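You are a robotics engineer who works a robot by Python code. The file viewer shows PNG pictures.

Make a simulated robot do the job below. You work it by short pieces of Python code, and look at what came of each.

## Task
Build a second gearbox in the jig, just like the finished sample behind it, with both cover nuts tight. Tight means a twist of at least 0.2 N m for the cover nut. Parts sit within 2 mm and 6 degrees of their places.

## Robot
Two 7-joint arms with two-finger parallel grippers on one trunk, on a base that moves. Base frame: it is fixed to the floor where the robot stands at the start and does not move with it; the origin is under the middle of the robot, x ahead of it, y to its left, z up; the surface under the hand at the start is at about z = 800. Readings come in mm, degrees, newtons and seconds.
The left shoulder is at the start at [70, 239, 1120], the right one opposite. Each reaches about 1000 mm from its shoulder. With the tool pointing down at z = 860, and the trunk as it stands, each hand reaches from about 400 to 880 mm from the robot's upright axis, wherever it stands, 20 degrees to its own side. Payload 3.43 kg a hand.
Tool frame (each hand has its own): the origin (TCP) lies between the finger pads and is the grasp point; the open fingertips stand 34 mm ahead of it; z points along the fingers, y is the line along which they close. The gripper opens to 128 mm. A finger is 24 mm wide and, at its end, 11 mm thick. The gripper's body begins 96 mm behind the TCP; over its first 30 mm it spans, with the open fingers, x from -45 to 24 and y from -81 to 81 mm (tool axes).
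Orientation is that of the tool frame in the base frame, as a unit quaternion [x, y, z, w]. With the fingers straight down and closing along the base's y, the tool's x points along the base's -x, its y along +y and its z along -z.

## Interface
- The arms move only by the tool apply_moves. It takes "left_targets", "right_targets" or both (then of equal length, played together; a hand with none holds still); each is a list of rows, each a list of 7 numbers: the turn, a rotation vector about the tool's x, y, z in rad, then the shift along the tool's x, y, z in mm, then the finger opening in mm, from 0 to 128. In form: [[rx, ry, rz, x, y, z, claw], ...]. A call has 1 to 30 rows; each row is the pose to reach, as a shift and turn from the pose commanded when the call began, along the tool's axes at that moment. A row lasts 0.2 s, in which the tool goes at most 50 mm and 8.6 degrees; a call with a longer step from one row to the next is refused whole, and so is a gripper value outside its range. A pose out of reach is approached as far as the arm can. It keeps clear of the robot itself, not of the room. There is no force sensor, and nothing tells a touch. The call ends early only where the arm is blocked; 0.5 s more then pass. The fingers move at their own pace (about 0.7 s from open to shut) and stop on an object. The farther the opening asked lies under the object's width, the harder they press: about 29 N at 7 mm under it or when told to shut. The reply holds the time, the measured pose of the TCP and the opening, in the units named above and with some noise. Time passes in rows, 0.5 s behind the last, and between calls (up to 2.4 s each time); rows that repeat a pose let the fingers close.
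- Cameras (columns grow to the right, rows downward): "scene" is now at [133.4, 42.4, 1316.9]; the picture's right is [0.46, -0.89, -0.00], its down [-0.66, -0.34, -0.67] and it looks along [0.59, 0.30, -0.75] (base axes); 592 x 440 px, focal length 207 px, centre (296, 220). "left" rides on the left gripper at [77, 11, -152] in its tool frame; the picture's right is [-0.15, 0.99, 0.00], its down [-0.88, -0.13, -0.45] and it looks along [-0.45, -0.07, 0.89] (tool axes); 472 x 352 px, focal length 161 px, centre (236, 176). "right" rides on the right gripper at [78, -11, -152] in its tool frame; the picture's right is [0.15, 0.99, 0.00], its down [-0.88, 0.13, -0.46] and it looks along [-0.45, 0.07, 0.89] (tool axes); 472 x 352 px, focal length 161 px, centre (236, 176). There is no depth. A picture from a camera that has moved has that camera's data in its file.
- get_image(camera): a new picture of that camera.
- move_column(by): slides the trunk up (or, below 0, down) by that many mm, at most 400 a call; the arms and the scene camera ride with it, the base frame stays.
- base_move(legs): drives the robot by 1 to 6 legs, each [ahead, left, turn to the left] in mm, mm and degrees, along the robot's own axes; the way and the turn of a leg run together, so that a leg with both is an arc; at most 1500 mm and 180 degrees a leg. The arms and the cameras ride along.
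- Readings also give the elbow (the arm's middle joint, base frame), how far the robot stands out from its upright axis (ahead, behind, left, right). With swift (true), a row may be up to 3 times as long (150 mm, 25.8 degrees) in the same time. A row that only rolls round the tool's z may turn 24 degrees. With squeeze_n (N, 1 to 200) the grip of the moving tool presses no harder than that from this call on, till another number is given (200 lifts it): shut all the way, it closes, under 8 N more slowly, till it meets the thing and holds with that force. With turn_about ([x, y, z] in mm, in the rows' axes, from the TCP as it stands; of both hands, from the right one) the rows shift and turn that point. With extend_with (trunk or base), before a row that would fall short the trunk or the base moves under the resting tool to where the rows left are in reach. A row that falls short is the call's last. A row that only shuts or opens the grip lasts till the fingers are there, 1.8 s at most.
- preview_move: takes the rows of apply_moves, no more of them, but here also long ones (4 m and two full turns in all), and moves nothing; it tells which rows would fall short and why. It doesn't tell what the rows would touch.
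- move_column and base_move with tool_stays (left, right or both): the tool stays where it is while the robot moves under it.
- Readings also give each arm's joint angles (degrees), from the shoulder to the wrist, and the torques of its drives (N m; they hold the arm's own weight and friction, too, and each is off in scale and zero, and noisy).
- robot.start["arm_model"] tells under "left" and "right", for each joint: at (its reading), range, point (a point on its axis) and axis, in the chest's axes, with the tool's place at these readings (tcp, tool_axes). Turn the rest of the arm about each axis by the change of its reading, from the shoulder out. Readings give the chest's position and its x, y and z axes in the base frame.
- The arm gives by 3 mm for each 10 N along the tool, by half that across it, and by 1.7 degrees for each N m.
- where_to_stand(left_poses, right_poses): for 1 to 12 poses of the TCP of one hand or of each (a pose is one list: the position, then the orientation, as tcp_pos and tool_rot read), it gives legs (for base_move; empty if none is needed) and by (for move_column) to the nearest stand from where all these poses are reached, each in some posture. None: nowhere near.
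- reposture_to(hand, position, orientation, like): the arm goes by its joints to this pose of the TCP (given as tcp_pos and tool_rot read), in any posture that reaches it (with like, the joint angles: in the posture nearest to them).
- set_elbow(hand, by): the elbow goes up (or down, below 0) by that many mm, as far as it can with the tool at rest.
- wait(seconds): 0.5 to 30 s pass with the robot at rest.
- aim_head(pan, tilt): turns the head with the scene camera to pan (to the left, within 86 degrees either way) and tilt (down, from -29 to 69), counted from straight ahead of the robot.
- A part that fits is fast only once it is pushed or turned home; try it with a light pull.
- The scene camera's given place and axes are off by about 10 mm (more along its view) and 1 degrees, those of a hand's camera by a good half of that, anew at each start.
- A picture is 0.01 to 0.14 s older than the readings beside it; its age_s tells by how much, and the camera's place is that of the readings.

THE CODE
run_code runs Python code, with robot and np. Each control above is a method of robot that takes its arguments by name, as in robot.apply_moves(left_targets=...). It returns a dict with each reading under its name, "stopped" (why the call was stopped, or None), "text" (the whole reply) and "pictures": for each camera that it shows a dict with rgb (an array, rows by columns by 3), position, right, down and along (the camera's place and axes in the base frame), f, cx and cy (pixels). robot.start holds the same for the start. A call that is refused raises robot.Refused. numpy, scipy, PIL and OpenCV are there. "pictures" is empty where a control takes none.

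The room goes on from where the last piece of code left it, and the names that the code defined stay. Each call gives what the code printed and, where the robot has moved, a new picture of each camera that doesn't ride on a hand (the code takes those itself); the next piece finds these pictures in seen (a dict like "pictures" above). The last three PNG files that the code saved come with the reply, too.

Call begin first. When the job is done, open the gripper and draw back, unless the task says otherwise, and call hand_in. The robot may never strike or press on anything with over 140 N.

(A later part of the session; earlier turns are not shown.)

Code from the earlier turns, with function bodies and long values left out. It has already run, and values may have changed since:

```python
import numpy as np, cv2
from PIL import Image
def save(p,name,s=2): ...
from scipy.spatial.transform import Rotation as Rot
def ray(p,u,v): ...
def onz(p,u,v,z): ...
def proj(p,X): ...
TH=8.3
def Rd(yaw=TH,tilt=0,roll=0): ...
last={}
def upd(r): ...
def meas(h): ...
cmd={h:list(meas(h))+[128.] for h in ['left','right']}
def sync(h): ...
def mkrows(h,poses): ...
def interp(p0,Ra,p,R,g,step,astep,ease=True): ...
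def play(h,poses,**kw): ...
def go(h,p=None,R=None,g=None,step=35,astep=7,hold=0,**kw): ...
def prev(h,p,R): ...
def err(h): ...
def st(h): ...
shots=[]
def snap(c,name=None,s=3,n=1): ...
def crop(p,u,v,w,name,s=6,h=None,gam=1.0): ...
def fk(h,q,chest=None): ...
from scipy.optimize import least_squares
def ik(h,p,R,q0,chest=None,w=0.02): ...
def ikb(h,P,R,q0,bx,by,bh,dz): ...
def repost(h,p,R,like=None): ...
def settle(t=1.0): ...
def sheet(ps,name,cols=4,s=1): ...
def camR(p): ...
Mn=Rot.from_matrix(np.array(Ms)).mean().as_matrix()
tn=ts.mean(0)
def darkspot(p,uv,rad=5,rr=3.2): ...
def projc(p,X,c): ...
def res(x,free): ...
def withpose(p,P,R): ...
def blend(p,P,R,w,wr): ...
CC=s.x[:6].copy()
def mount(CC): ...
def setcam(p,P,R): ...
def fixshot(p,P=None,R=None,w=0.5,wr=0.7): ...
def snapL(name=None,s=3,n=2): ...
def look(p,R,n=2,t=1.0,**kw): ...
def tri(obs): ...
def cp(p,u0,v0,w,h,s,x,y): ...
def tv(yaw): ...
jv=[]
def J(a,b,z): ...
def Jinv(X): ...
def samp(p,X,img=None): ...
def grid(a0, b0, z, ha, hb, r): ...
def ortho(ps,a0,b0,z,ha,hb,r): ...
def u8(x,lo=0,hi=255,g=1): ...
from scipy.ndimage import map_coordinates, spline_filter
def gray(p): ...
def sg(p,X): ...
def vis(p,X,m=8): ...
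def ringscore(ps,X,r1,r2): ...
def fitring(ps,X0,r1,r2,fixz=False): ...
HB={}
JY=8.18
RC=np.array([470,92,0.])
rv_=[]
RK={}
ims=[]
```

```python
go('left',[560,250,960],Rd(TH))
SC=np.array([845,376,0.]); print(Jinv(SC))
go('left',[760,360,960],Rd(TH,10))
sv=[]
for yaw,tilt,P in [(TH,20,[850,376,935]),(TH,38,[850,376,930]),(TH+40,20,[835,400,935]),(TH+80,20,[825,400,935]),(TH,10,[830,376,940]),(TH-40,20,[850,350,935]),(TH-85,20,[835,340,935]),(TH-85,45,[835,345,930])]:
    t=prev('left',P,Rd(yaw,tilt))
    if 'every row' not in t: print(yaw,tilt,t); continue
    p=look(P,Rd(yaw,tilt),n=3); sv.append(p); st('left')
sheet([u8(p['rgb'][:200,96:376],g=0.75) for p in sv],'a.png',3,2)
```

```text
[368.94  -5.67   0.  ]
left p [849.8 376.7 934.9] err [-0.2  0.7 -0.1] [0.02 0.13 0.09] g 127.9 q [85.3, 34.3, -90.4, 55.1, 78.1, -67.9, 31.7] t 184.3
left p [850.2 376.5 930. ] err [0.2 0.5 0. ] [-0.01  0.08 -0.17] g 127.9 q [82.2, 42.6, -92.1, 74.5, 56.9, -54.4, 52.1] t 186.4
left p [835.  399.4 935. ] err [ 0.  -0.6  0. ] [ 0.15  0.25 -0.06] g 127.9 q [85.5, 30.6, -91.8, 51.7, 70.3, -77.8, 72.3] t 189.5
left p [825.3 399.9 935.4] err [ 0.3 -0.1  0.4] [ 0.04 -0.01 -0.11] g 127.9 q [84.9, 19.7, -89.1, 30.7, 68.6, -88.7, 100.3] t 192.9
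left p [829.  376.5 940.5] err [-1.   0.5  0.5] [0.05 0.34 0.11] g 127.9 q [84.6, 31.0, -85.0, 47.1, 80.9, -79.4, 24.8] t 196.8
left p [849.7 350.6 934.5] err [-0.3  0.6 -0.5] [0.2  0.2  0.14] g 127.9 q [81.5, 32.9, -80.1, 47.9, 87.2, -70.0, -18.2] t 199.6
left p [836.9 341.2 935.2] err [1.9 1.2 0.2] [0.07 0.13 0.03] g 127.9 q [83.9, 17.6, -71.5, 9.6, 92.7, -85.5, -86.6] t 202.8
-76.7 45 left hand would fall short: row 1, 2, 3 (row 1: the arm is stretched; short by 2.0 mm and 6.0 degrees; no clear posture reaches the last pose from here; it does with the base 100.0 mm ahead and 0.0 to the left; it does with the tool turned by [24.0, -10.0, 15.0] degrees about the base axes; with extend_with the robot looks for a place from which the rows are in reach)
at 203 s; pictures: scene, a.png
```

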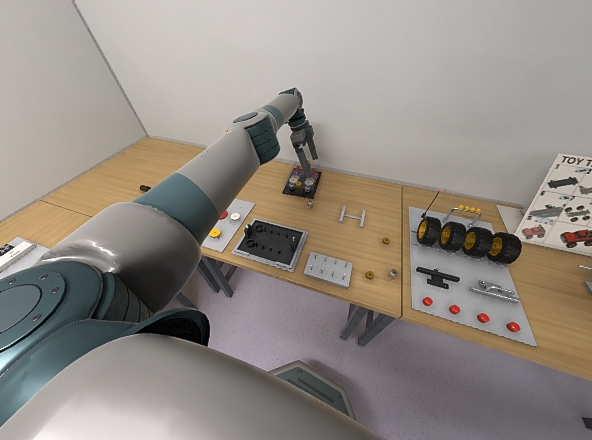

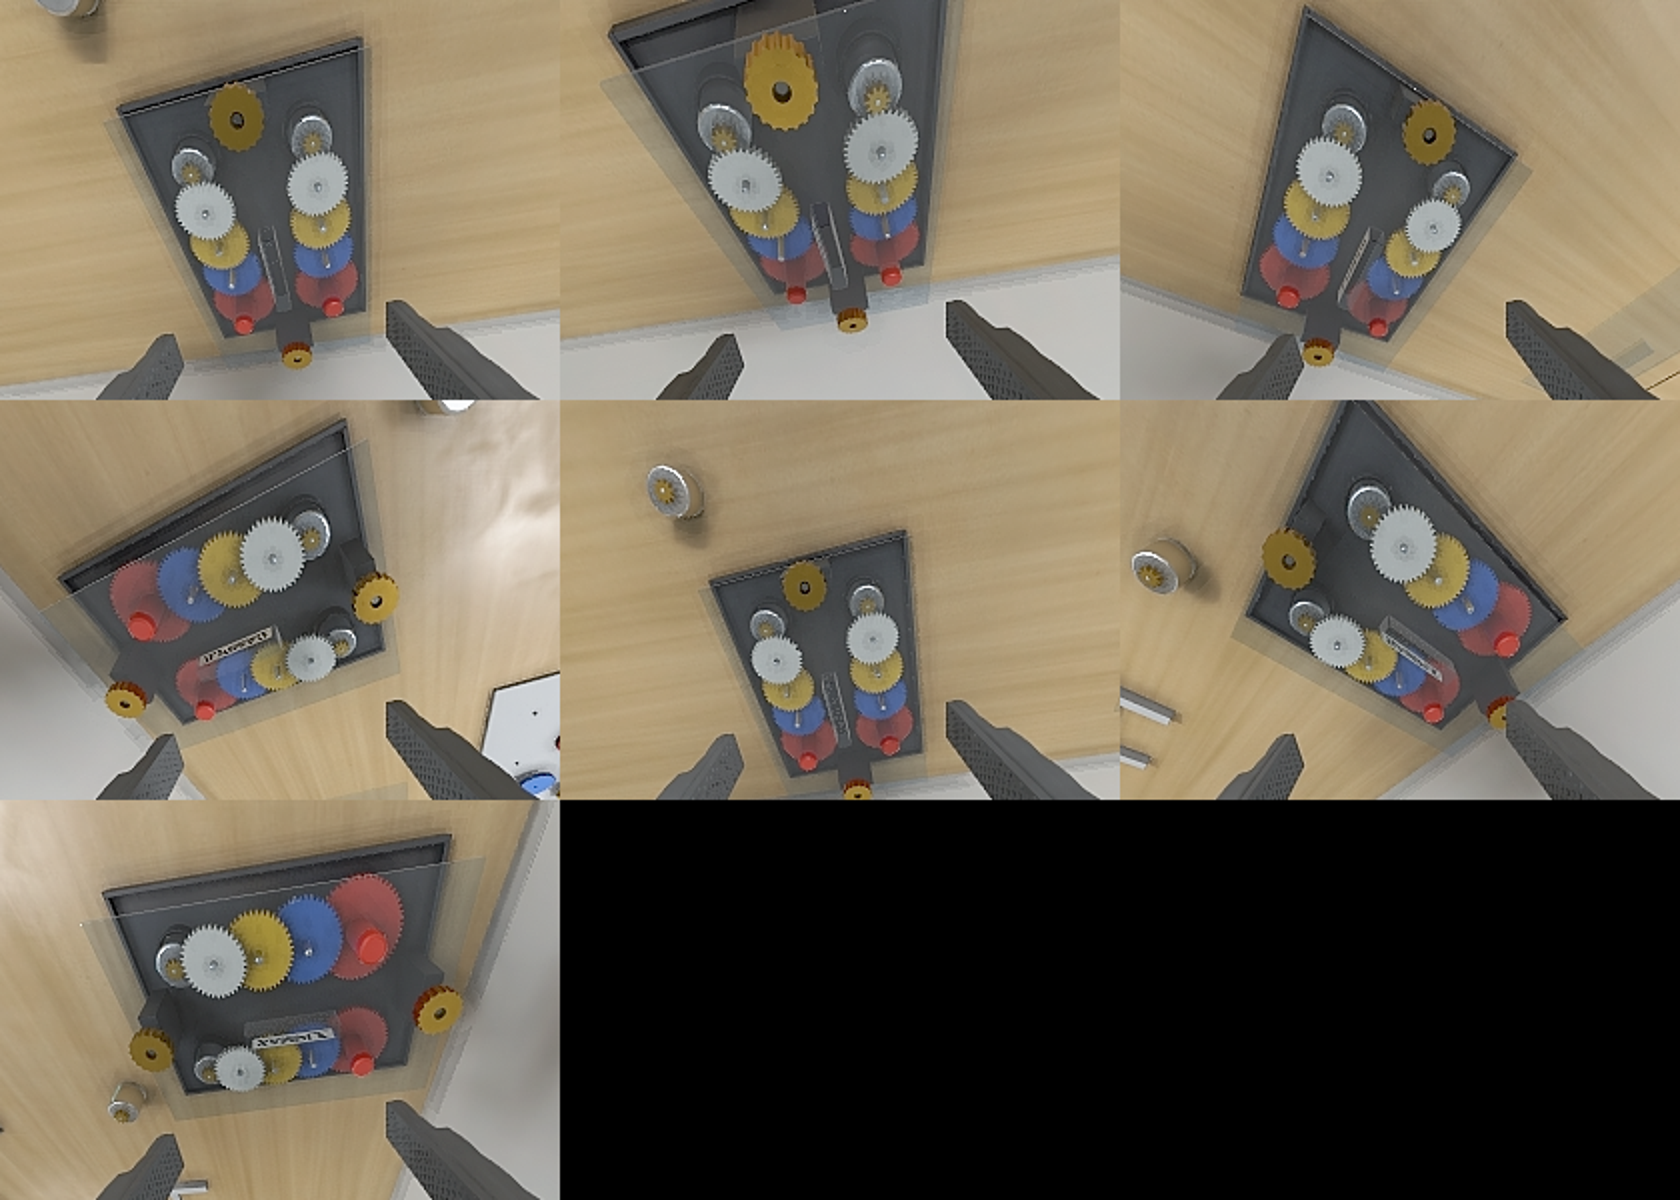

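```python
go('left',[760,340,960],Rd(TH-60,10)); 
m1v=[look([720,255,900],Rd(TH-90,0)),look([745,275,900],Rd(TH,0)),look([730,280,905],Rd(TH+60,10))]
go('left',[620,280,960],Rd(TH,0))
zs=[808,816,822,828,834,841,845,849,853,858,863,868]
sheet([u8(ortho(sv,369,-5,z,115,70,0.4),20,230,0.8) for z in zs],'a.png',6)
```

```text
at 218 s; pictures: scene
```

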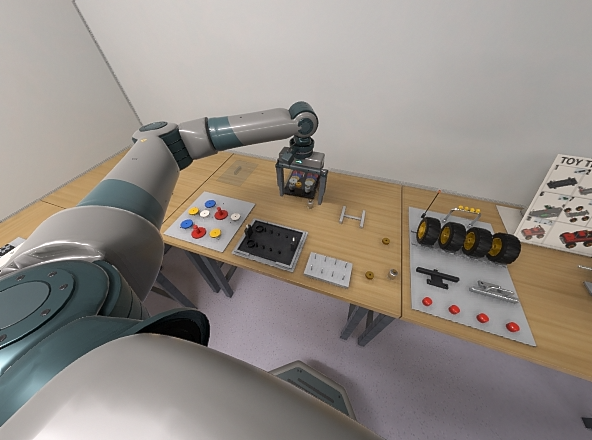

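View /workdir/runs/start0/a.png

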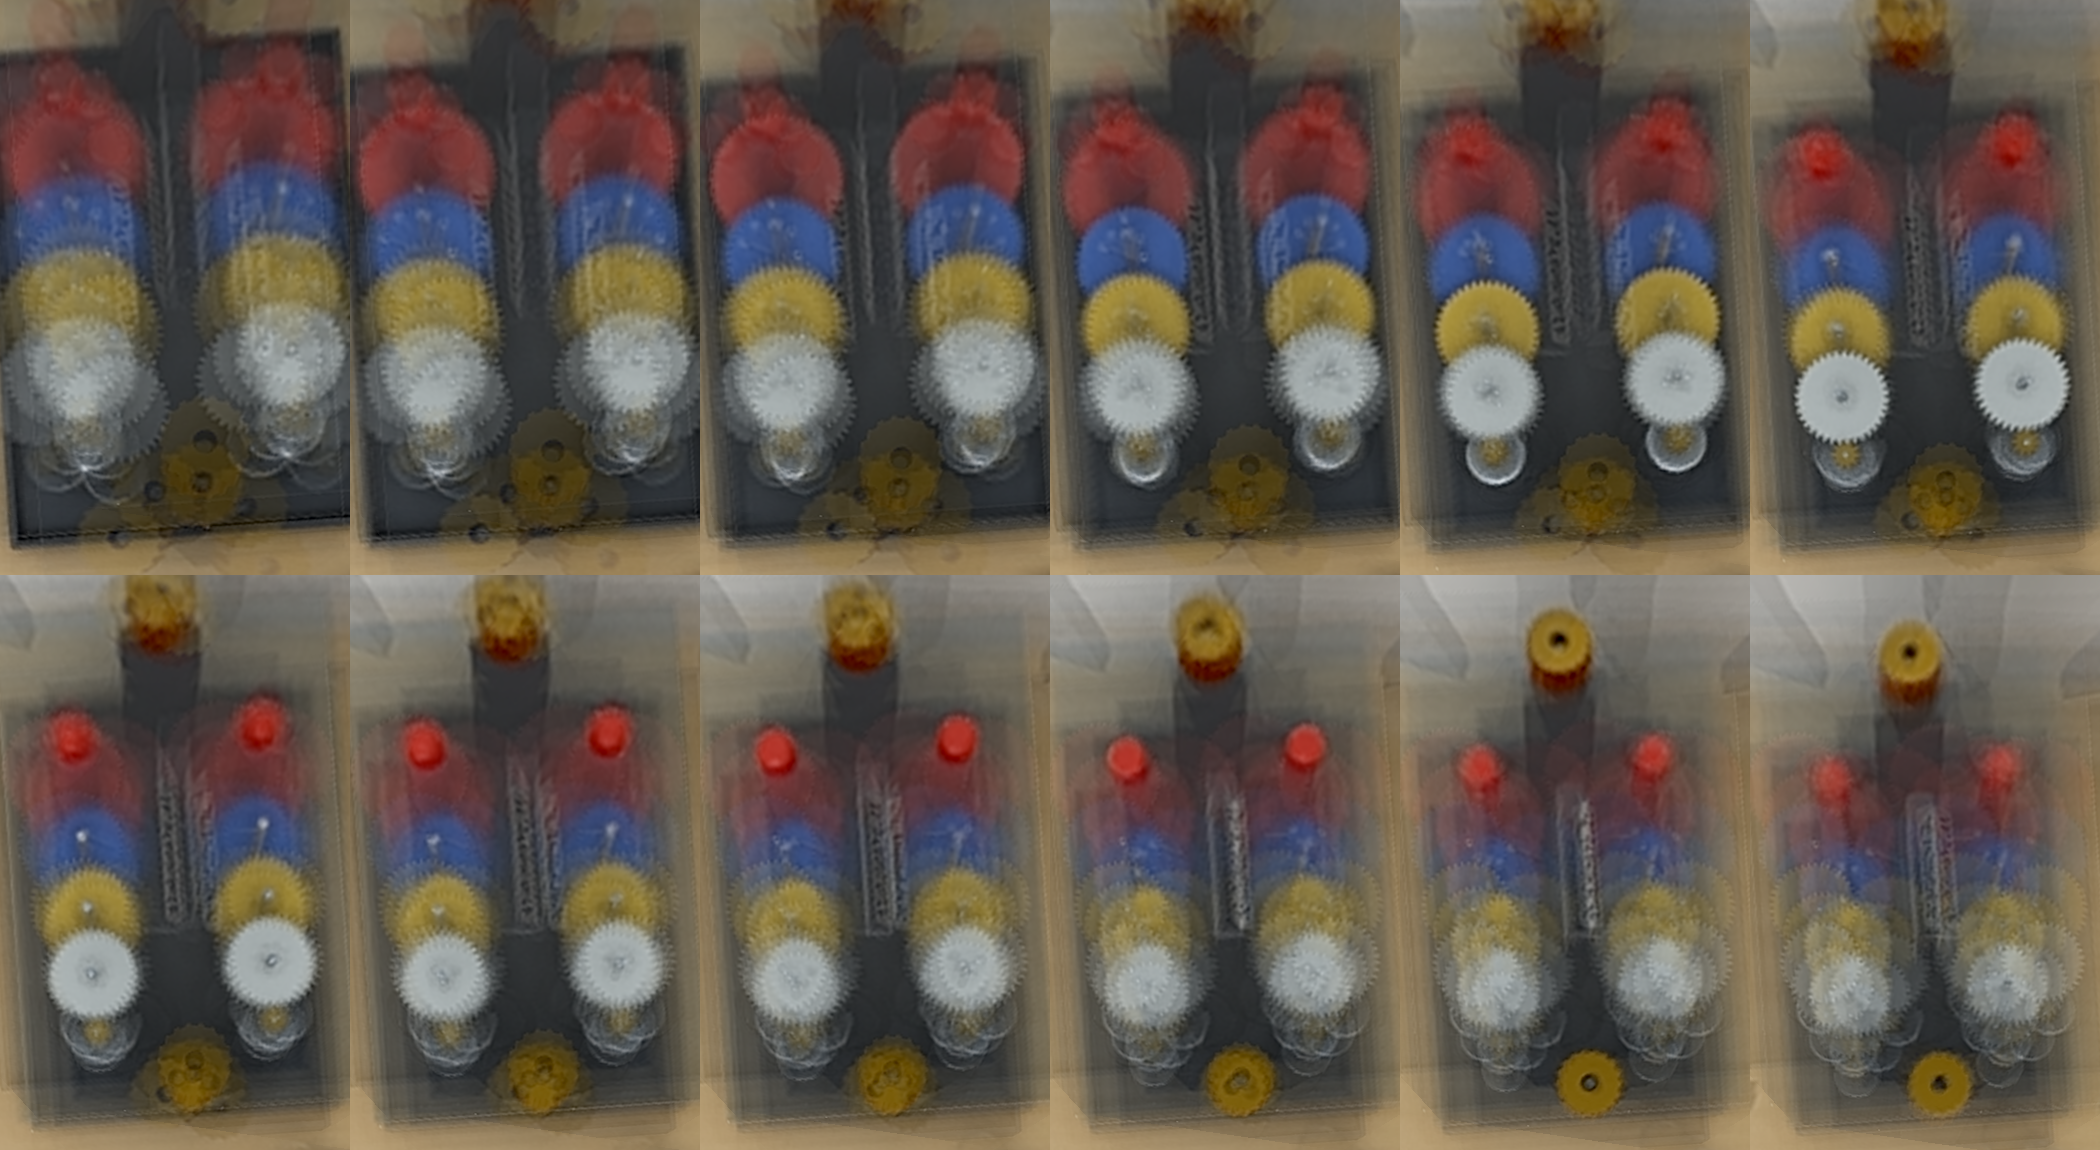

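```python
def px2J(x,y,a0,b0,ha,hb,r): return a0+ha-r*y, b0+hb-r*x
def chan(p,key,fn):
    q=dict(p); q['sp']=spline_filter(fn(p['rgb'].astype(float)),3); return q
SM={}
for n,(x,y,z,r1,r2) in dict(Wl=(92,397,841,15.5,20.5),Wr=(272,384,841,15.5,20.5),Motl=(95,455,834,11,13.2),Motr=(275,441,834,11,13.2)).items():
    a,b=px2J(x,y,369,-5,115,70,0.4); X,sc=fitring(sv,J(a,b,z),r2,r1); SM[n]=X; print(n,Jinv(X),sc)
red=[chan(p,'r',lambda im:(im[...,0]-im[...,2])/100) for p in sv]
for n,(x,y,z,r1,r2) in dict(Rl=(77,184,857,6,8.5),Rr=(255,171,857,6,8.5),Nn=(189,508,864,1.8,4.2),Nf=(159,64,864,1.8,4.2)).items():
    a,b=px2J(x,y,369,-5,115,70,0.4)
    X,sc=fitring(red,J(a,b,z),*((r2,r1) if n[0]=='R' else (r1,r2))); SM[n]=X; print(n,X,Jinv(X),sc)
p=look([770,360,960],Rd(TH,10))
sheet([u8(ortho(q,369,-5,z,115,70,0.4),20,230,0.8) for q in [sv,[p]] for z in [841,864]],'a.png',4)
for q in [sv,[p]]: print(Jinv(fitring(q,SM['Wl'],20.5,15.5,fixz=True)[0]),Jinv(fitring(q,SM['Wr'],20.5,15.5,fixz=True)[0]))
go('left',[620,280,960],Rd(TH,0));
```

```text
Wl [325.88  28.28 838.8 ] 0.8381574296578405
Wr [329.56 -43.09 840.72] 0.8889960845968404
Motl [302.41  26.66 833.5 ] 0.6378357395437091
Motr [307.45 -45.71 833.36] 0.6458140651925673
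Rl [882.1  421.81 855.86] [412.18  34.4  855.86] 0.41355614394325874
Rr [897.27 351.11 856.22] [417.14 -37.75 856.22] 0.4120001787575904
Nn [758.37 358.19 865.57] [280.66 -10.97 865.57] 0.5518419100311441
Nf [929.86 395.11 865.29] [455.66   1.17 865.29] 0.44422577568124
[325.88  28.28 838.8 ] [329.56 -43.09 840.72]
[325.84  28.63 838.8 ] [330.16 -43.19 840.72]
at 222 s; pictures: scene, a.png
```

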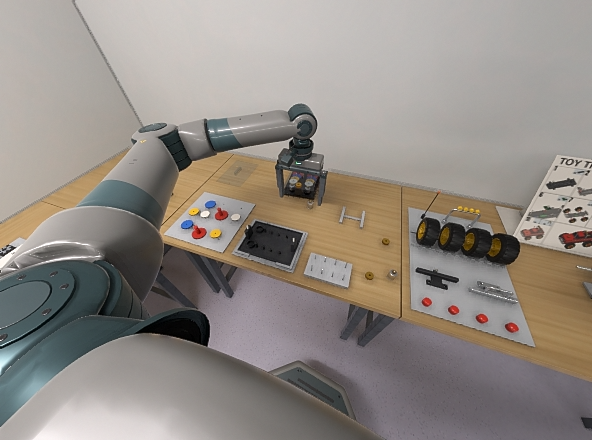

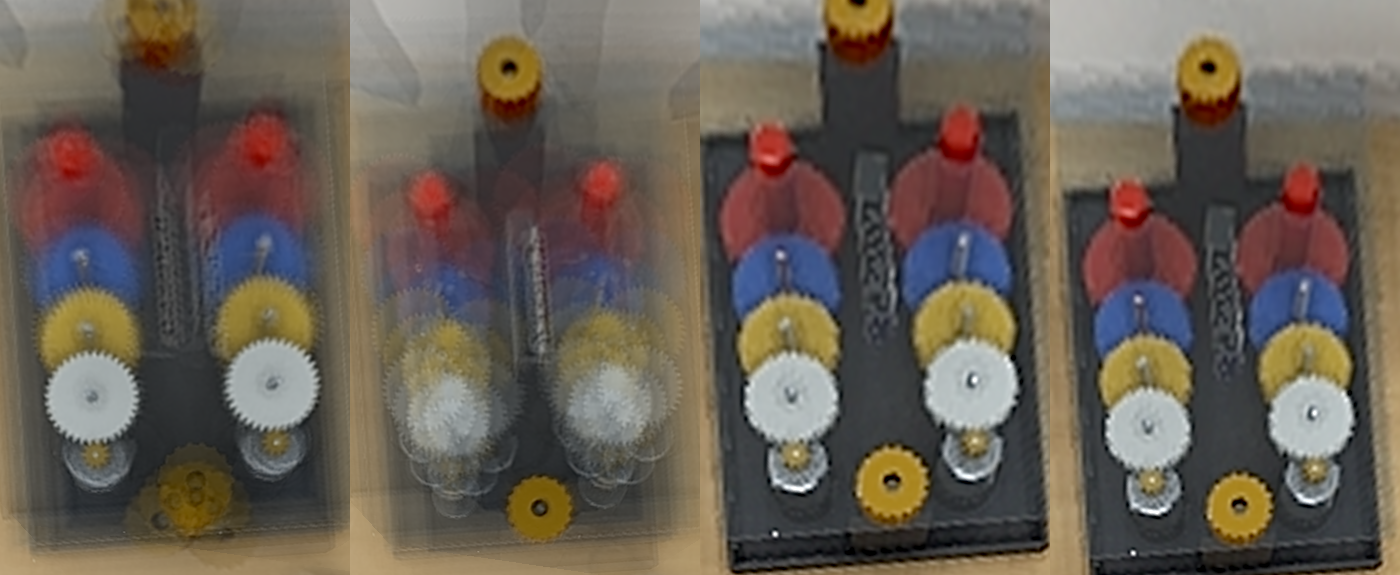

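```python
YW=JY-90; RW=Rd(YW)
# regularise rack grid
for (i,j),X in list(RK.items()): RK[i,j]=J([-20.27,-65.6][i],-169.5-34.28*j,815.1)
go('left',[520,170,940],RW,g=20)
X=RK[0,0]
p=look([X[0],X[1],890],RW,n=3); st('left')
def draw(p,pts,u0,v0,w,h,s,gam=1):
    im=np.array(crop(p,u0,v0,w,'/tmp/x.png',s,h=h,gam=gam))
    for X,c in pts:
        u,v=proj(p,X); cv2.circle(im,(int((u-(int(u0-w//2)))*s),int((v-int(v0-h//2))*s)),3,c,-1)
    return im
def T(p,x,y,z): return p['P']+p['Rt']@np.array([x,y,z],float)
im=draw(p,[(T(p,x,y,34),(255,0,0)) for x in [-12,0,12] for y in [-21,-10,10,21]]+[(X,(0,255,0)),(X+[0,0,29],(0,255,0))],236,170,160,160,7)
Image.fromarray(im).save('a.png')
```

```text
left p [484.2 161.  886.9] err [ 1.14  2.54 -3.1 ] [ 0.09 -0.08  0.01] g 19.7 q [75.1, 40.3, -87.5, 123.4, 76.5, -90.2, 1.0] t 227.2
at 227 s; pictures: scene, x.png, a.png
```

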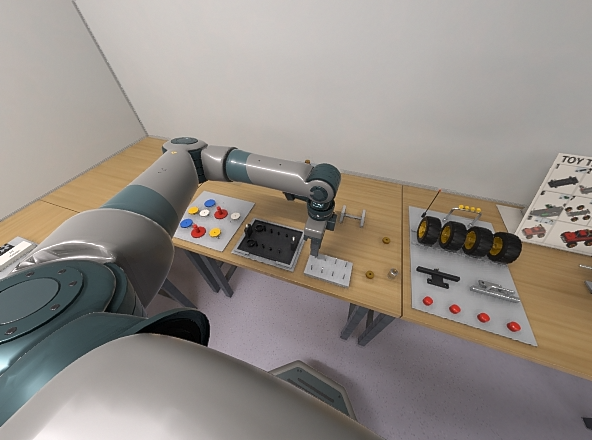

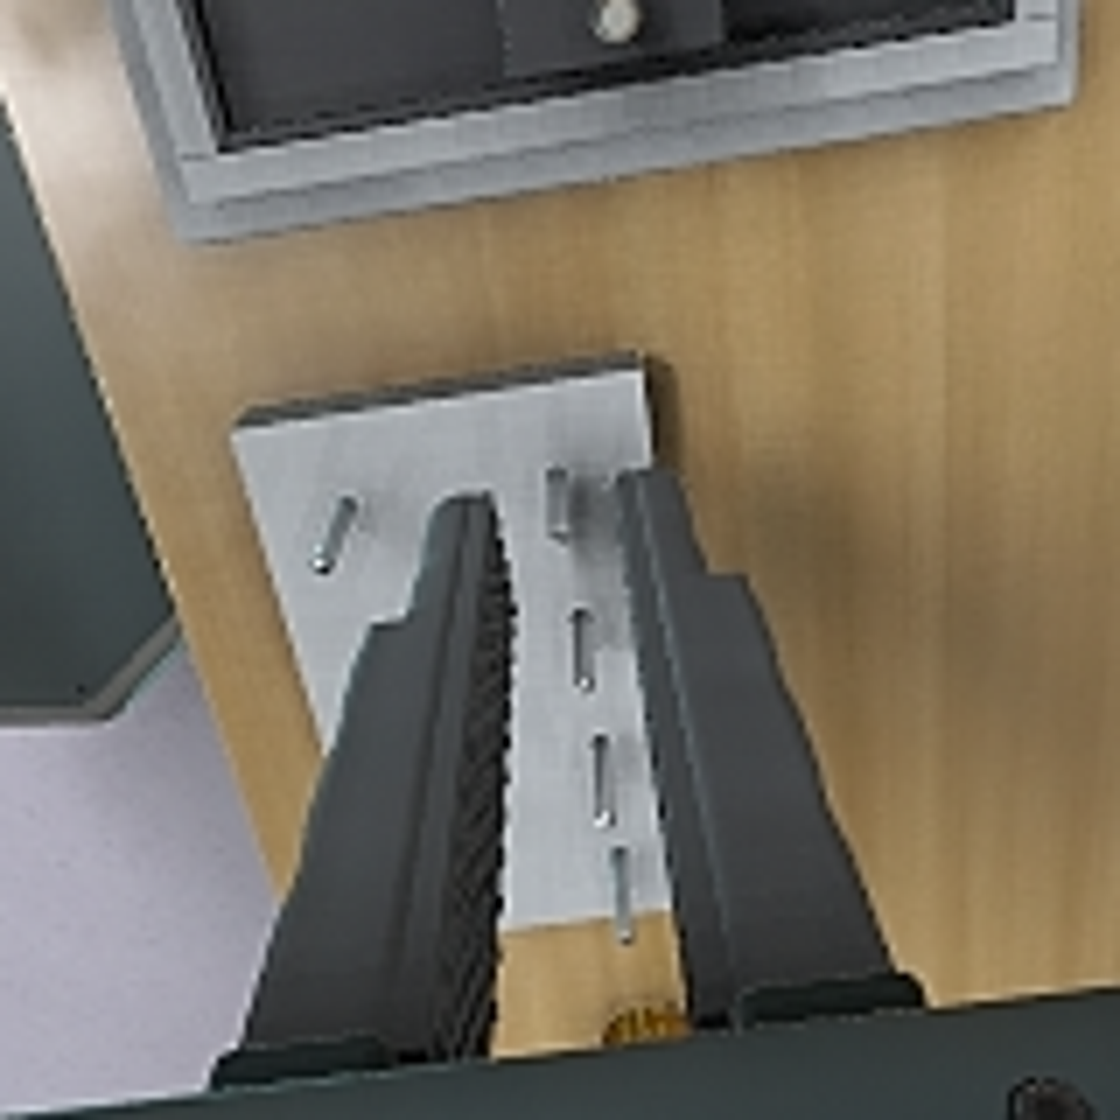

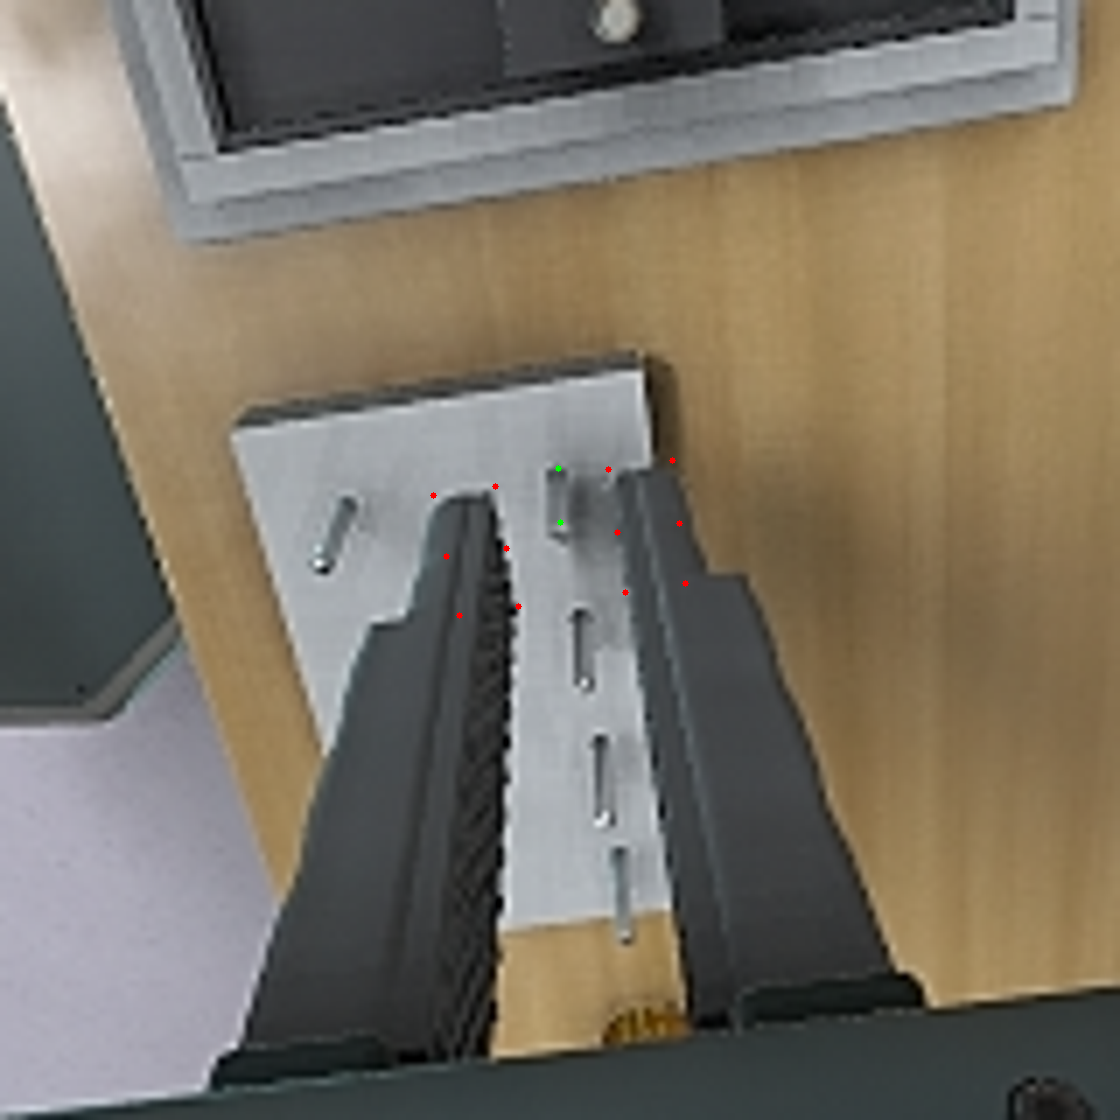

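```python
def rawtool(p):
    r=p['raw']; Rt=camR(r)@Mn.T; return r['position']-Rt@tn,Rt
def rep(p):
    P,R=p['cmd']; Pc,Rc=rawtool(p)
    print(p['id'],'cmd',P,'tcp-cmd',p['raw']['tcp']-P,'cam-cmd',Pc-P,'rot',np.degrees(Rot.from_matrix(Rc@R.T).as_rotvec()))
for q in shots[-8:]: rep(q)
print(last['chest position'],last['chest axes'],last['robot x, y, heading'],last['trunk travel left (down, up)'])
settle(2); rep(snapL())
for d in [(0,0,10),(10,0,10),(0,0,0)]:
    rep(look(np.array([X[0],X[1],890])+d,RW)); print(last['chest position'])
```

```text
51 cmd [830. 376. 940.] tcp-cmd [-1.   0.5  0.5] cam-cmd [-0.98  0.24 -0.31] rot [0.08 0.18 0.1 ]
52 cmd [850. 350. 935.] tcp-cmd [-0.3  0.6 -0.5] cam-cmd [ 0.68  1.04 -1.45] rot [0.21 0.21 0.24]
53 cmd [835. 340. 935.] tcp-cmd [1.9 1.2 0.2] cam-cmd [2.11 1.62 0.04] rot [-0.    0.15  0.09]
54 cmd [720. 255. 900.] tcp-cmd [ 0.4 -1.   0.3] cam-cmd [-1.05  0.61  0.22] rot [0.13 0.03 0.08]
55 cmd [745. 275. 900.] tcp-cmd [-1.4  1.  -0.1] cam-cmd [-0.9  -0.28 -1.02] rot [ 0.14  0.16 -0.19]
56 cmd [730. 280. 905.] tcp-cmd [-0.5  0.   0.5] cam-cmd [-0.85 -1.6  -0.39] rot [-0.18  0.14 -0.02]
57 cmd [770. 360. 960.] tcp-cmd [-0.1  0.   0.9] cam-cmd [0.85 1.54 0.77] rot [ 0.17  0.09 -0.02]
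58 cmd [483.06 158.46 890.  ] tcp-cmd [ 1.14  2.54 -3.1 ] cam-cmd [-0.04  1.47 -2.73] rot [-0.05  0.05  0.02]
[4.4, -0.9, 1217.7] [[1.0, 0.0, -0.0033], [0.0, 1.0, 0.0008], [0.0033, -0.0008, 1.0]] [0.1, 2.5, -0.1] [-703.0, 237.0]
59 cmd [483.06 158.46 890.  ] tcp-cmd [ 1.14  2.64 -3.  ] cam-cmd [-0.04  1.47 -2.73] rot [-0.05  0.05  0.02]
60 cmd [483.06 158.46 900.  ] tcp-cmd [ 0.04  0.54 -1.9 ] cam-cmd [ 0.24  2.3  -2.4 ] rot [-0.08 -0.04  0.04]
[4.4, -0.9, 1217.7]
61 cmd [493.06 158.46 900.  ] tcp-cmd [ 1.04  0.64 -0.5 ] cam-cmd [ 0.82  0.9  -2.95] rot [0.03 0.04 0.04]
[4.5, -0.9, 1217.7]
62 cmd [483.06 158.46 890.  ] tcp-cmd [ 0.14 -0.16 -1.6 ] cam-cmd [ 1.27 -0.94 -1.33] rot [0.02 0.06 0.04]
[4.4, -0.9, 1217.7]
at 235 s; pictures: scene
```

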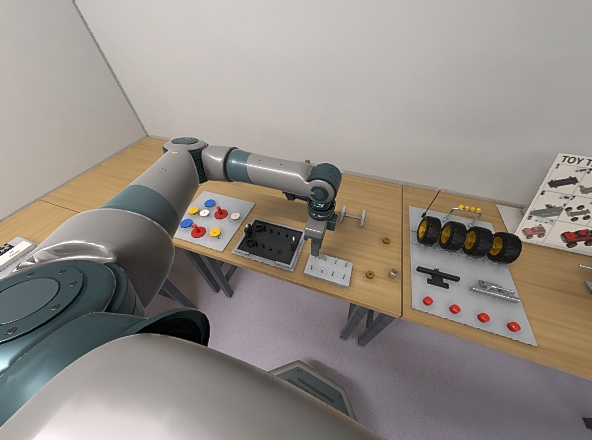

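```python
sheet([u8(ortho(jv,0,0,z,100,125,0.28),20,240,0.8) for z in [804,809,812,815]],'a.png',2)
sheet([u8(ortho(rv_,-43,-221,z,55,80,0.2),20,240,1) for z in [815]],'b.png',1)
```

```text
at 235 s; pictures: a.png, b.png
```

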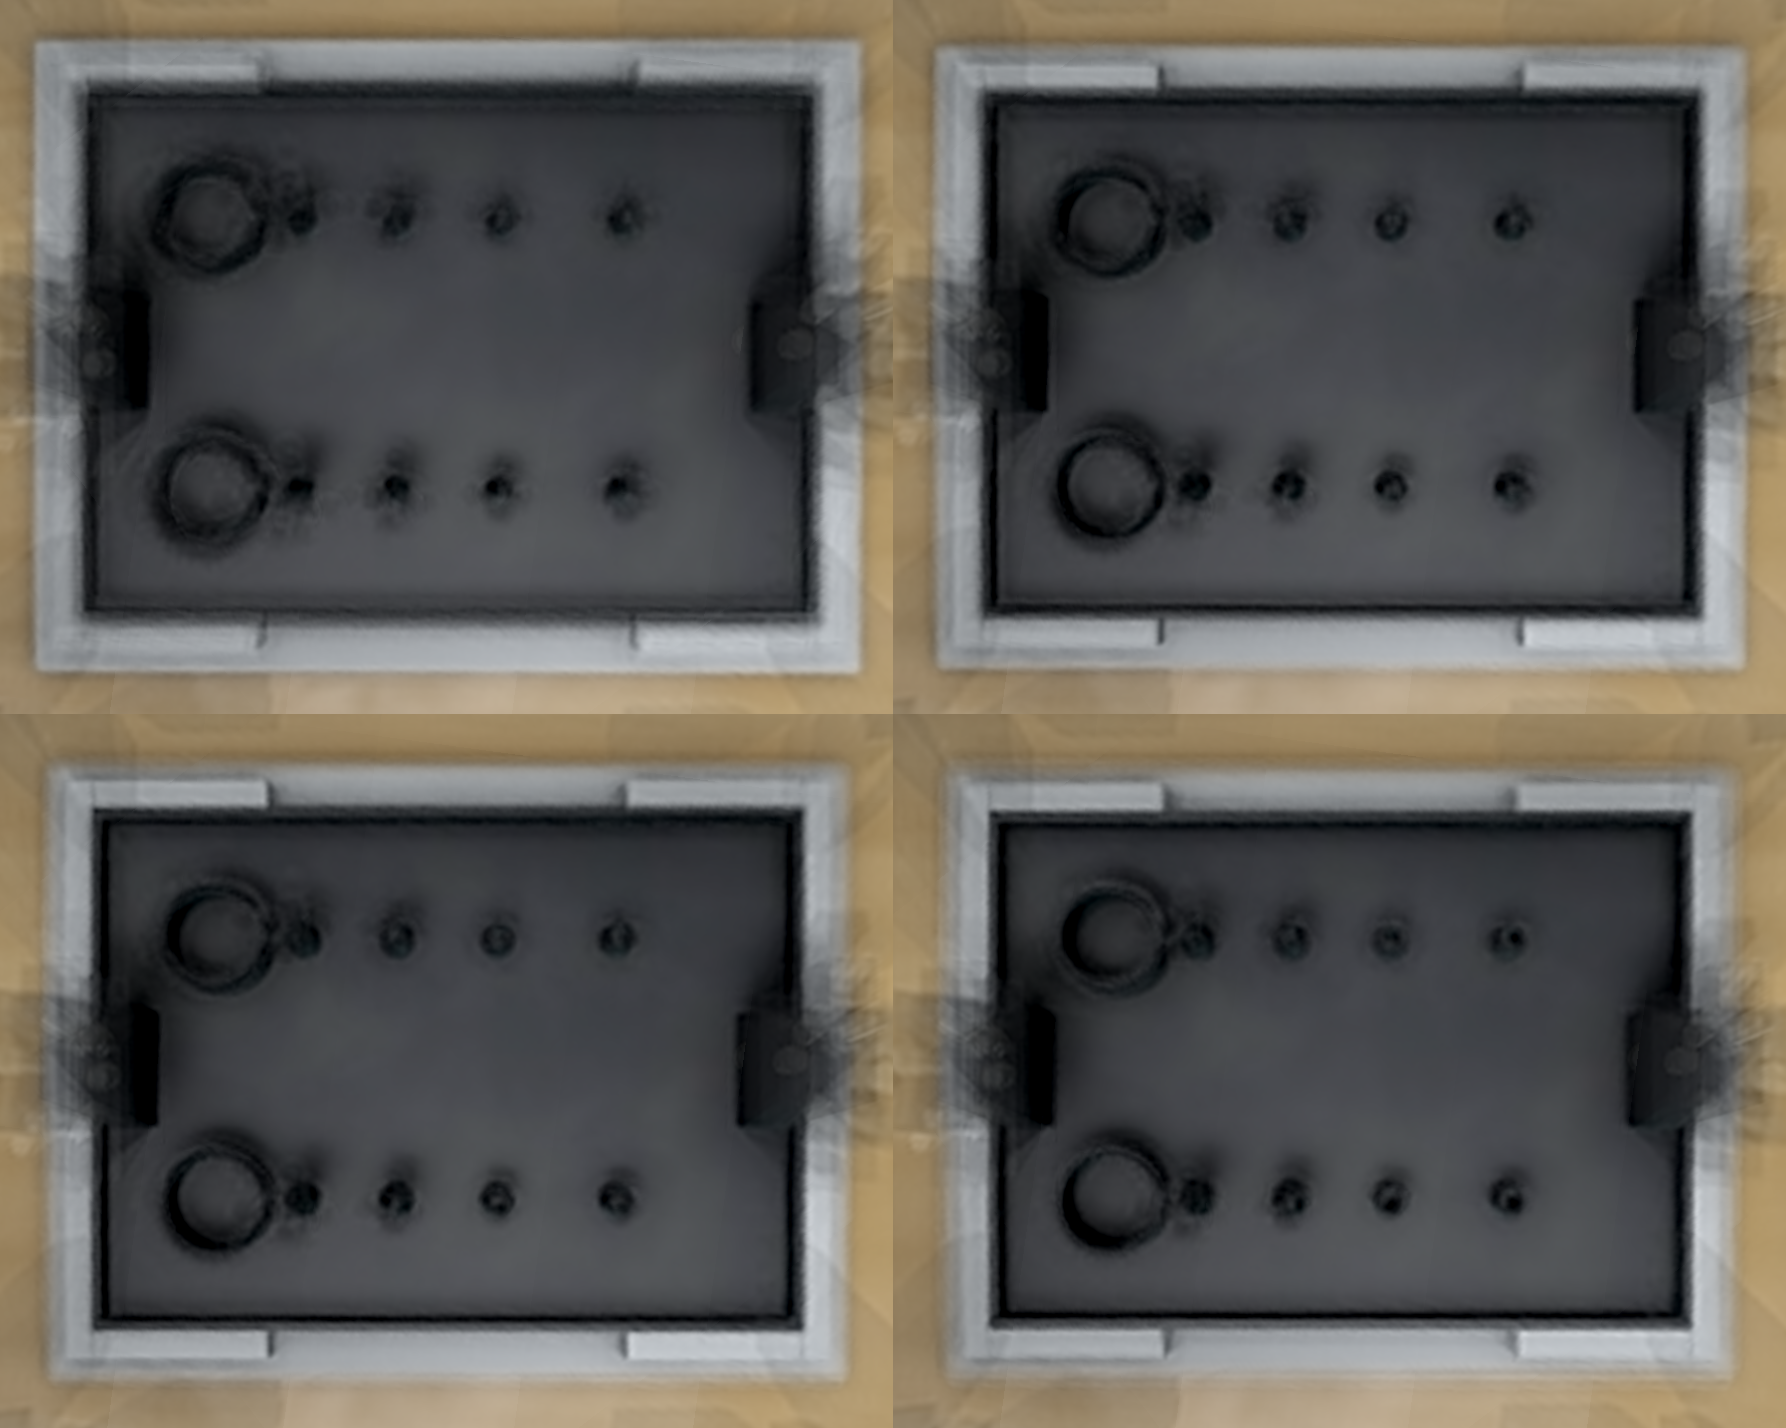

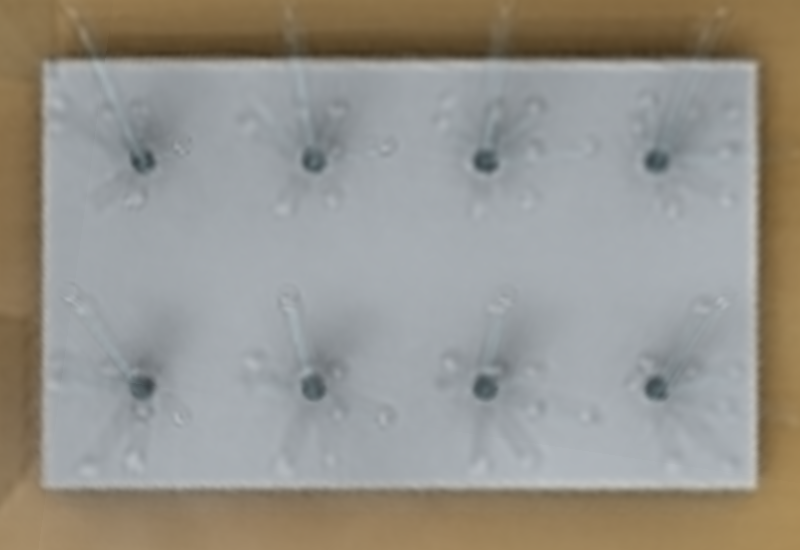

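```python
# line: name, axis ('a' const or 'b' const), offset, range list, z, dark side sign, thickness for silhouette
LINES=[]
def addl(n,ax,off,rng,z,sgn,th=0): LINES.append(dict(n=n,ax=ax,off=off,rng=rng,z=z,sgn=sgn,th=th,sl=0.))
for s_ in (1,-1):
    addl('wa','a',73*s_,[(-95,-56),(56,95)],813,-s_)
    addl('wb','b',99.5*s_,[(-68,-24),(24,68)],813,-s_)
    addl('pa','a',88*s_,[(-110,110)],804,s_,4)
    addl('pb','b',115*s_,[(-84,-30),(30,84)],804,s_,4)
addl('ra','a',-0.3,[(-289,-153)],815,1); addl('ra','a',-85.6,[(-289,-153)],815,-1)
addl('rb','b',-149.6,[(-82,-4)],815,1); addl('rb','b',-292.3,[(-82,-4)],815,-1)
def lpts(L,p,d=(0,0,0)):
    t=np.concatenate([np.arange(a,b,3.) for a,b in L['rng']])
    off=L['off']+d[0]+(L['sl']+d[2])*(t-t.mean())/100; z=L['z']+d[1]
    cj=Jinv(p['position'])[0 if L['ax']=='a' else 1]
    if L['th'] and (cj-L['off'])*L['sgn']>0: z=z-L['th']
    X=J(off,t,z) if L['ax']=='a' else J(t,off,z)
    nrm=(tv(JY) if L['ax']=='a' else tv(JY+90))*L['sgn']; tg=tv(JY+90) if L['ax']=='a' else tv(JY)
    return X,nrm,tg
def handmask(p,extra=None):
    m=np.zeros((352,472),np.uint8); g=p['g']/2; t,M=mount(CC)
    def pr(X): d=(np.array(X,float)-t)@M; return np.array([236,176])+160.6*d[:,:2]/d[:,2:]
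    for s_ in (1,-1):
        B=[(x,s_*y,z) for x in (-14,14) for y,z in ((g-1,35),(g+13,35),(g-1,-96),(g+24,-96),(g+21,0))]
        cv2.fillConvexPoly(m,cv2.convexHull(pr(B).astype(np.int32)),1)
    m[215:]=1
    if extra is not None: cv2.fillConvexPoly(m,cv2.convexHull(pr(extra).astype(np.int32)),1)
    return cv2.dilate(m,np.ones((7,7),np.uint8))
def edges(p,rad=2.5,extra=None):
    if 'spb' not in p: p['spb']=spline_filter(p['rgb'][...,2].astype(float),3)
    m=handmask(p,extra); out=[]; s=np.arange(-rad-0.75,rad+0.76,0.25)
    for li,L in enumerate(LINES):
        X,nrm,tg=lpts(L,p)
        ok=((X-p['position'])@p['along'])>30
        uv=proj(p,X); tt=proj(p,X+tg)-uv; tt/=np.linalg.norm(tt,axis=1,keepdims=True)
        nn=np.stack([-tt[:,1],tt[:,0]],1); nn*=np.sign(((proj(p,X+nrm)-uv)*nn).sum(1))[:,None]
        ok&=(uv[:,0]>6)&(uv[:,0]<466)&(uv[:,1]>6)&(uv[:,1]<340)
        ui=np.clip(uv.astype(int),0,[471,351]); ok&=m[ui[:,1],ui[:,0]]==0
        idx=np.where(ok)[0]
        if len(idx)<3: continue
        pr=0
        for k in (-1,0,1):
            Q=uv[idx,None]+nn[idx,None]*s[None,:,None]+k*tt[idx,None]-0.5
            pr=pr+map_coordinates(p['spb'],[Q[...,1],Q[...,0]],order=3,prefilter=False,mode='nearest')/3
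        g=pr[:,:-6]-pr[:,6:]; sc=s[3:-3]; j=g.argmax(1); r_=np.arange(len(idx))
        good=(j>0)&(j<len(sc)-1)&(g[r_,j]>25); j=np.clip(j,1,len(sc)-2)
        a,b,c=g[r_,j-1],g[r_,j],g[r_,j+1]; d=sc[j]+0.25*0.5*(a-c)/np.minimum(a-2*b+c,-1e-6)
        if good.sum()>=3: out.append((li,idx[good],(uv[idx]+nn[idx]*d[:,None])[good],nn[idx][good]))
    return out
def eres(p,E,dl=None):
    return [((proj(p,lpts(LINES[li],p,(0,0,0) if dl is None else dl[li])[0][idx])-uv)*nn).sum(1) for li,idx,uv,nn in E]
def prior(p,w=0.7):
    return blend(p['raw'],*p['cmd'],w,0.7)
def moved(p,P0,R0_,x):
    q={k:p[k] for k in ['f','cx','cy']}; return setcam(q,P0+x[:3],Rot.from_rotvec(np.radians(x[3:6])).as_matrix()@R0_)
def track(p,extra=None,sp=0.7,sr=0.08,verbose=False,rads=(4,2,1.5)):
    P0,R0_=prior(p); x=np.zeros(6); setcam(p,P0,R0_)
    for rad in rads:
        E=edges(p,rad,extra)
        if not E: p['E']=[]; print('no edges'); return p
        def f(x):
            rs=eres(moved(p,P0,R0_,x),E)
            rs=[np.sign(r)*np.sqrt(np.log1p((r/0.3)**2))*0.3/np.sqrt(0.2**2+len(r)*0.08**2) for r in rs]
            return np.r_[np.concatenate(rs),x[:3]/sp,x[3:]/sr]
        s=least_squares(f,x); x=s.x; setcam(p,P0+x[:3],Rot.from_rotvec(np.radians(x[3:])).as_matrix()@R0_)
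    p['E']=E; p['dx']=x; C=np.linalg.inv(s.jac.T@s.jac); p['sd']=np.sqrt(np.diag(C))
    if verbose:
        r=np.concatenate(eres(p,E)); print(p['id'],'P-cmd',p['P']-p['cmd'][0],'rot',np.degrees(Rot.from_matrix(p['Rt']@p['cmd'][1].T).as_rotvec()),'dprior',x[:3],'sd',p['sd'][:3],'n',len(r),'med %.2f'%np.median(abs(r)))
    return p
ALL=jv+rv_
def fitlines(ALL,rad):
    Es=[edges(p,rad) for p in ALL]
    for li,L in enumerate(LINES):
        ob=[(p,e) for p,E in zip(ALL,Es) for e in E if e[0]==li]
        f=lambda d:np.concatenate([((proj(p,lpts(L,p,d)[0][e[1]])-e[2])*e[3]).sum(1) for p,e in ob])
        s=least_squares(f,np.zeros(3),loss='cauchy',f_scale=0.3)
        L['off']+=s.x[0]; L['z']+=s.x[1]; L['sl']+=s.x[2]; L['med']=np.median(abs(s.fun))
fitlines(ALL,2.5); fitlines(ALL,1.5)
for it in range(2):
    for p in ALL: track(p,verbose=it==1,rads=(2,1.5))
    fitlines(ALL,1.5)
for L in LINES: print(L['n'],*['%s %.2f'%(k,L[k]) for k in ['off','z','sl','med']])
for p in shots[58:63]: track(p,verbose=True)
```

```text
22 P-cmd [-0.42  0.28 -1.39] rot [ 0.17  0.01 -0.01] dprior [ 0.01 -0.28 -0.88] sd [0.16 0.13 0.14] n 406 med 0.09
23 P-cmd [ 0.34  1.02 -0.34] rot [ 0.14 -0.02  0.16] dprior [ 0.21  0.61 -0.65] sd [0.19 0.18 0.13] n 211 med 0.09
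24 P-cmd [-0.25  0.25  0.27] rot [0.22 0.11 0.14] dprior [-0.    0.15  0.08] sd [0.13 0.15 0.12] n 384 med 0.10
25 P-cmd [-1.01  0.45 -1.23] rot [ 0.09  0.07 -0.07] dprior [ 0.18  0.75 -0.81] sd [0.16 0.18 0.13] n 269 med 0.09
26 P-cmd [-0.21  0.81 -0.17] rot [ 0.2   0.05 -0.17] dprior [-0.63  0.07  0.17] sd [0.19 0.18 0.18] n 288 med 0.18
27 P-cmd [0.25 0.3  0.57] rot [-0.03 -0.04  0.01] dprior [-0.28  0.58 -0.05] sd [0.19 0.25 0.18] n 178 med 0.10
28 P-cmd [-0.47 -0.24 -0.97] rot [0.04 0.   0.04] dprior [-0.08  0.25 -0.43] sd [0.19 0.32 0.17] n 220 med 0.08
29 P-cmd [-0.65 -0.37 -0.93] rot [ 0.32 -0.03 -0.12] dprior [-0.25 -0.22 -0.48] sd [0.17 0.15 0.15] n 400 med 0.12
30 P-cmd [ 0.12  0.04 -0.93] rot [ 0.09 -0.12  0.18] dprior [ 0.42 -0.13 -0.16] sd [0.17 0.15 0.12] n 340 med 0.09
31 P-cmd [ 0.15 -0.01  0.18] rot [-0.01 -0.01 -0.02] dprior [ 0.06 -0.12  0.26] sd [0.19 0.18 0.14] n 274 med 0.09
32 P-cmd [ 0.09 -0.76  0.3 ] rot [ 0.04  0.12 -0.08] dprior [ 0.32 -0.36  0.06] sd [0.18 0.22 0.15] n 317 med 0.08
33 P-cmd [-0.98 -2.37 -0.11] rot [ 0.01  0.13 -0.08] dprior [-0.18 -0.92 -0.15] sd [0.18 0.28 0.16] n 360 med 0.09
34 P-cmd [ 1.01 -0.72  0.51] rot [-0.04 -0.06  0.05] dprior [ 0.81 -0.54 -0.11] sd [0.16 0.18 0.13] n 315 med 0.09
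35 P-cmd [-0.13 -0.08  0.57] rot [-0.13  0.11  0.  ] dprior [ 0.16 -0.01 -0.17] sd [0.16 0.13 0.14] n 329 med 0.09
36 P-cmd [ 0.08 -0.4   0.12] rot [-0.14 -0.    0.14] dprior [-0.16  0.05 -0.05] sd [0.13 0.12 0.12] n 405 med 0.10
37 P-cmd [0.41 0.64 0.61] rot [ 0.01 -0.1  -0.21] dprior [-0.24  0.56  0.23] sd [0.14 0.1  0.2 ] n 337 med 0.09
38 P-cmd [-0.12 -0.73 -0.64] rot [-0.03  0.21  0.1 ] dprior [-0.05  0.13  0.1 ] sd [0.12 0.09 0.14] n 343 med 0.15
39 P-cmd [ 0.35  0.89 -0.13] rot [-0.05  0.05  0.07] dprior [-0.27  0.38  0.4 ] sd [0.21 0.11 0.13] n 160 med 0.09
40 P-cmd [-0.06 -0.07  0.23] rot [ 0.06  0.08 -0.02] dprior [0.47 0.02 0.21] sd [0.14 0.14 0.21] n 199 med 0.12
41 P-cmd [ 0.3  -0.21 -1.03] rot [ 0.02  0.22 -0.11] dprior [-0.16  0.12 -0.14] sd [0.16 0.16 0.25] n 205 med 0.06
42 P-cmd [ 0.49 -0.16 -1.06] rot [ 0.03  0.05 -0.05] dprior [ 0.01 -0.29 -0.32] sd [0.14 0.12 0.17] n 251 med 0.06
43 P-cmd [-0.13 -0.12 -0.41] rot [ 0.08 -0.09  0.18] dprior [-0.19  0.15 -0.23] sd [0.16 0.14 0.19] n 220 med 0.09
44 P-cmd [-0.03 -0.49 -0.4 ] rot [0.02 0.16 0.14] dprior [-0.28 -0.72 -0.1 ] sd [0.17 0.33 0.27] n 111 med 0.08
45 P-cmd [ 0.77 -0.08 -0.94] rot [-0.03  0.21 -0.02] dprior [-0.15 -0.05 -0.88] sd [0.15 0.14 0.18] n 176 med 0.07
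46 P-cmd [ 1.56 -0.59 -0.31] rot [-0.06  0.09 -0.01] dprior [ 0.49  0.03 -0.2 ] sd [0.15 0.14 0.2 ] n 296 med 0.11
wa off 73.11 z 814.08 sl 0.07 med 0.11
wb off 98.51 z 814.66 sl -0.18 med 0.09
pa off 88.47 z 804.24 sl 0.04 med 0.11
pb off 114.79 z 805.30 sl 0.02 med 0.11
wa off -72.75 z 813.02 sl 0.17 med 0.14
wb off -98.77 z 814.63 sl -0.14 med 0.14
pa off -87.74 z 805.27 sl 0.15 med 0.11
pb off -113.66 z 807.79 sl -0.22 med 0.17
ra off 0.23 z 814.43 sl 0.10 med 0.07
ra off -85.68 z 814.18 sl 0.15 med 0.06
rb off -149.80 z 816.02 sl -0.20 med 0.05
rb off -292.28 z 815.58 sl -0.17 med 0.08
58 P-cmd [ 1.   1.7 -2.4] rot [ 0.03 -0.04 -0.03] dprior [ 0.61  0.29 -0.36] sd [0.15 0.13 0.19] n 179 med 0.10
59 P-cmd [ 1.01  1.72 -2.36] rot [ 0.03 -0.04 -0.03] dprior [ 0.62  0.28 -0.35] sd [0.15 0.13 0.19] n 179 med 0.11
60 P-cmd [ 0.37  0.99 -2.15] rot [ 0.01 -0.07 -0.02] dprior [ 0.27 -0.01 -0.65] sd [0.16 0.15 0.2 ] n 183 med 0.11
61 P-cmd [ 0.95  0.41 -2.13] rot [ 0.05 -0.05 -0.03] dprior [ 0.29 -0.13 -0.93] sd [0.16 0.15 0.2 ] n 185 med 0.12
62 P-cmd [ 0.68 -0.01 -1.04] rot [ 0.06 -0.04 -0.03] dprior [ 0.19  0.37 -0.02] sd [0.15 0.14 0.2 ] n 183 med 0.10
at 235 s; pictures: none, as the robot has not moved
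```

```python
for k,X in HB.items():
    X2,sc=fitring(jv,X,*((12.3,14.2) if k[0]=='M' else (1.9,3.4))); HB[k]=X2; print(k,Jinv(X2),round(sc,2))
for k,X in RK.items():
    X2,sc=fitring(rv_,X,1.9,3.3); print(k,Jinv(X2),Jinv(X))
def dJ(d): return np.array([d@tv(JY),d@tv(JY+90),d[2]])
def see(extra=None,n=2,**kw):
    p=snapL(n=n); return track(p,extra,**kw)
def servo(P,tip=np.zeros(3),tol=0.25,it=6,extra=None,zt=None,verbose=True,gain=0.9):
    # bring tool point 'tip' to world point P
    P=np.array(P,float); zt=zt or tol*2
    for i in range(it):
        p=see(extra); e=P-T(p,*tip)
        if verbose: print('  servo',i,'e',dJ(e),'cmd-real',dJ(cmd['left'][0]-p['P']))
        if np.hypot(*e[:2])<tol and abs(e[2])<zt or i==it-1: break
        go('left',cmd['left'][0]+gain*e,hold=2)
    return p
X=RK[0,0]
p=servo([X[0],X[1],885],tip=np.zeros(3))
```

```text
Rf [ 36.23 -47.17 820.46] 0.74
Bf [ 36.21 -14.1  820.42] 0.74
Yf [ 36.32  13.93 826.81] 0.88
Wf [ 36.25  40.16 833.62] 0.99
Mf [ 36.54  63.1  820.59] 0.52
Rn [-36.36 -47.21 820.33] 0.97
Bn [-36.28 -14.09 820.38] 0.94
Yn [-36.25  14.1  826.96] 1.06
Wn [-36.21  40.17 833.64] 1.19
Mn [-35.99  63.21 820.43] 0.62
(0, 0) [ -20.17 -169.62  815.02] [ -20.27 -169.5   815.1 ]
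(0, 1) [ -20.18 -203.81  815.1 ] [ -20.27 -203.78  815.1 ]
(0, 2) [ -20.2  -238.16  815.01] [ -20.27 -238.06  815.1 ]
(0, 3) [ -20.29 -272.35  815.27] [ -20.27 -272.34  815.1 ]
(1, 0) [ -65.41 -169.59  815.2 ] [ -65.6 -169.5  815.1]
(1, 1) [ -65.48 -203.7   815.01] [ -65.6  -203.78  815.1 ]
(1, 2) [ -65.48 -237.97  815.31] [ -65.6  -238.06  815.1 ]
(1, 3) [ -65.6  -272.29  814.98] [ -65.6  -272.34  815.1 ]
  servo 0 e [-0.67  0.11 -3.95] cmd-real [-0.67  0.11  1.05]
  servo 1 e [-0.3   0.18 -1.18] cmd-real [-0.9   0.28  0.27]
  servo 2 e [ 0.34  0.38 -0.26] cmd-real [-0.53  0.64  0.12]
  servo 3 e [ 0.44  0.42 -0.18] cmd-real [-0.13  1.03 -0.04]
  servo 4 e [-0.19  0.16  0.46] cmd-real [-0.36  1.15  0.45]
  servo 5 e [-0.57 -0.94  0.11] cmd-real [-0.91  0.19  0.51]
at 238 s; pictures: scene
```

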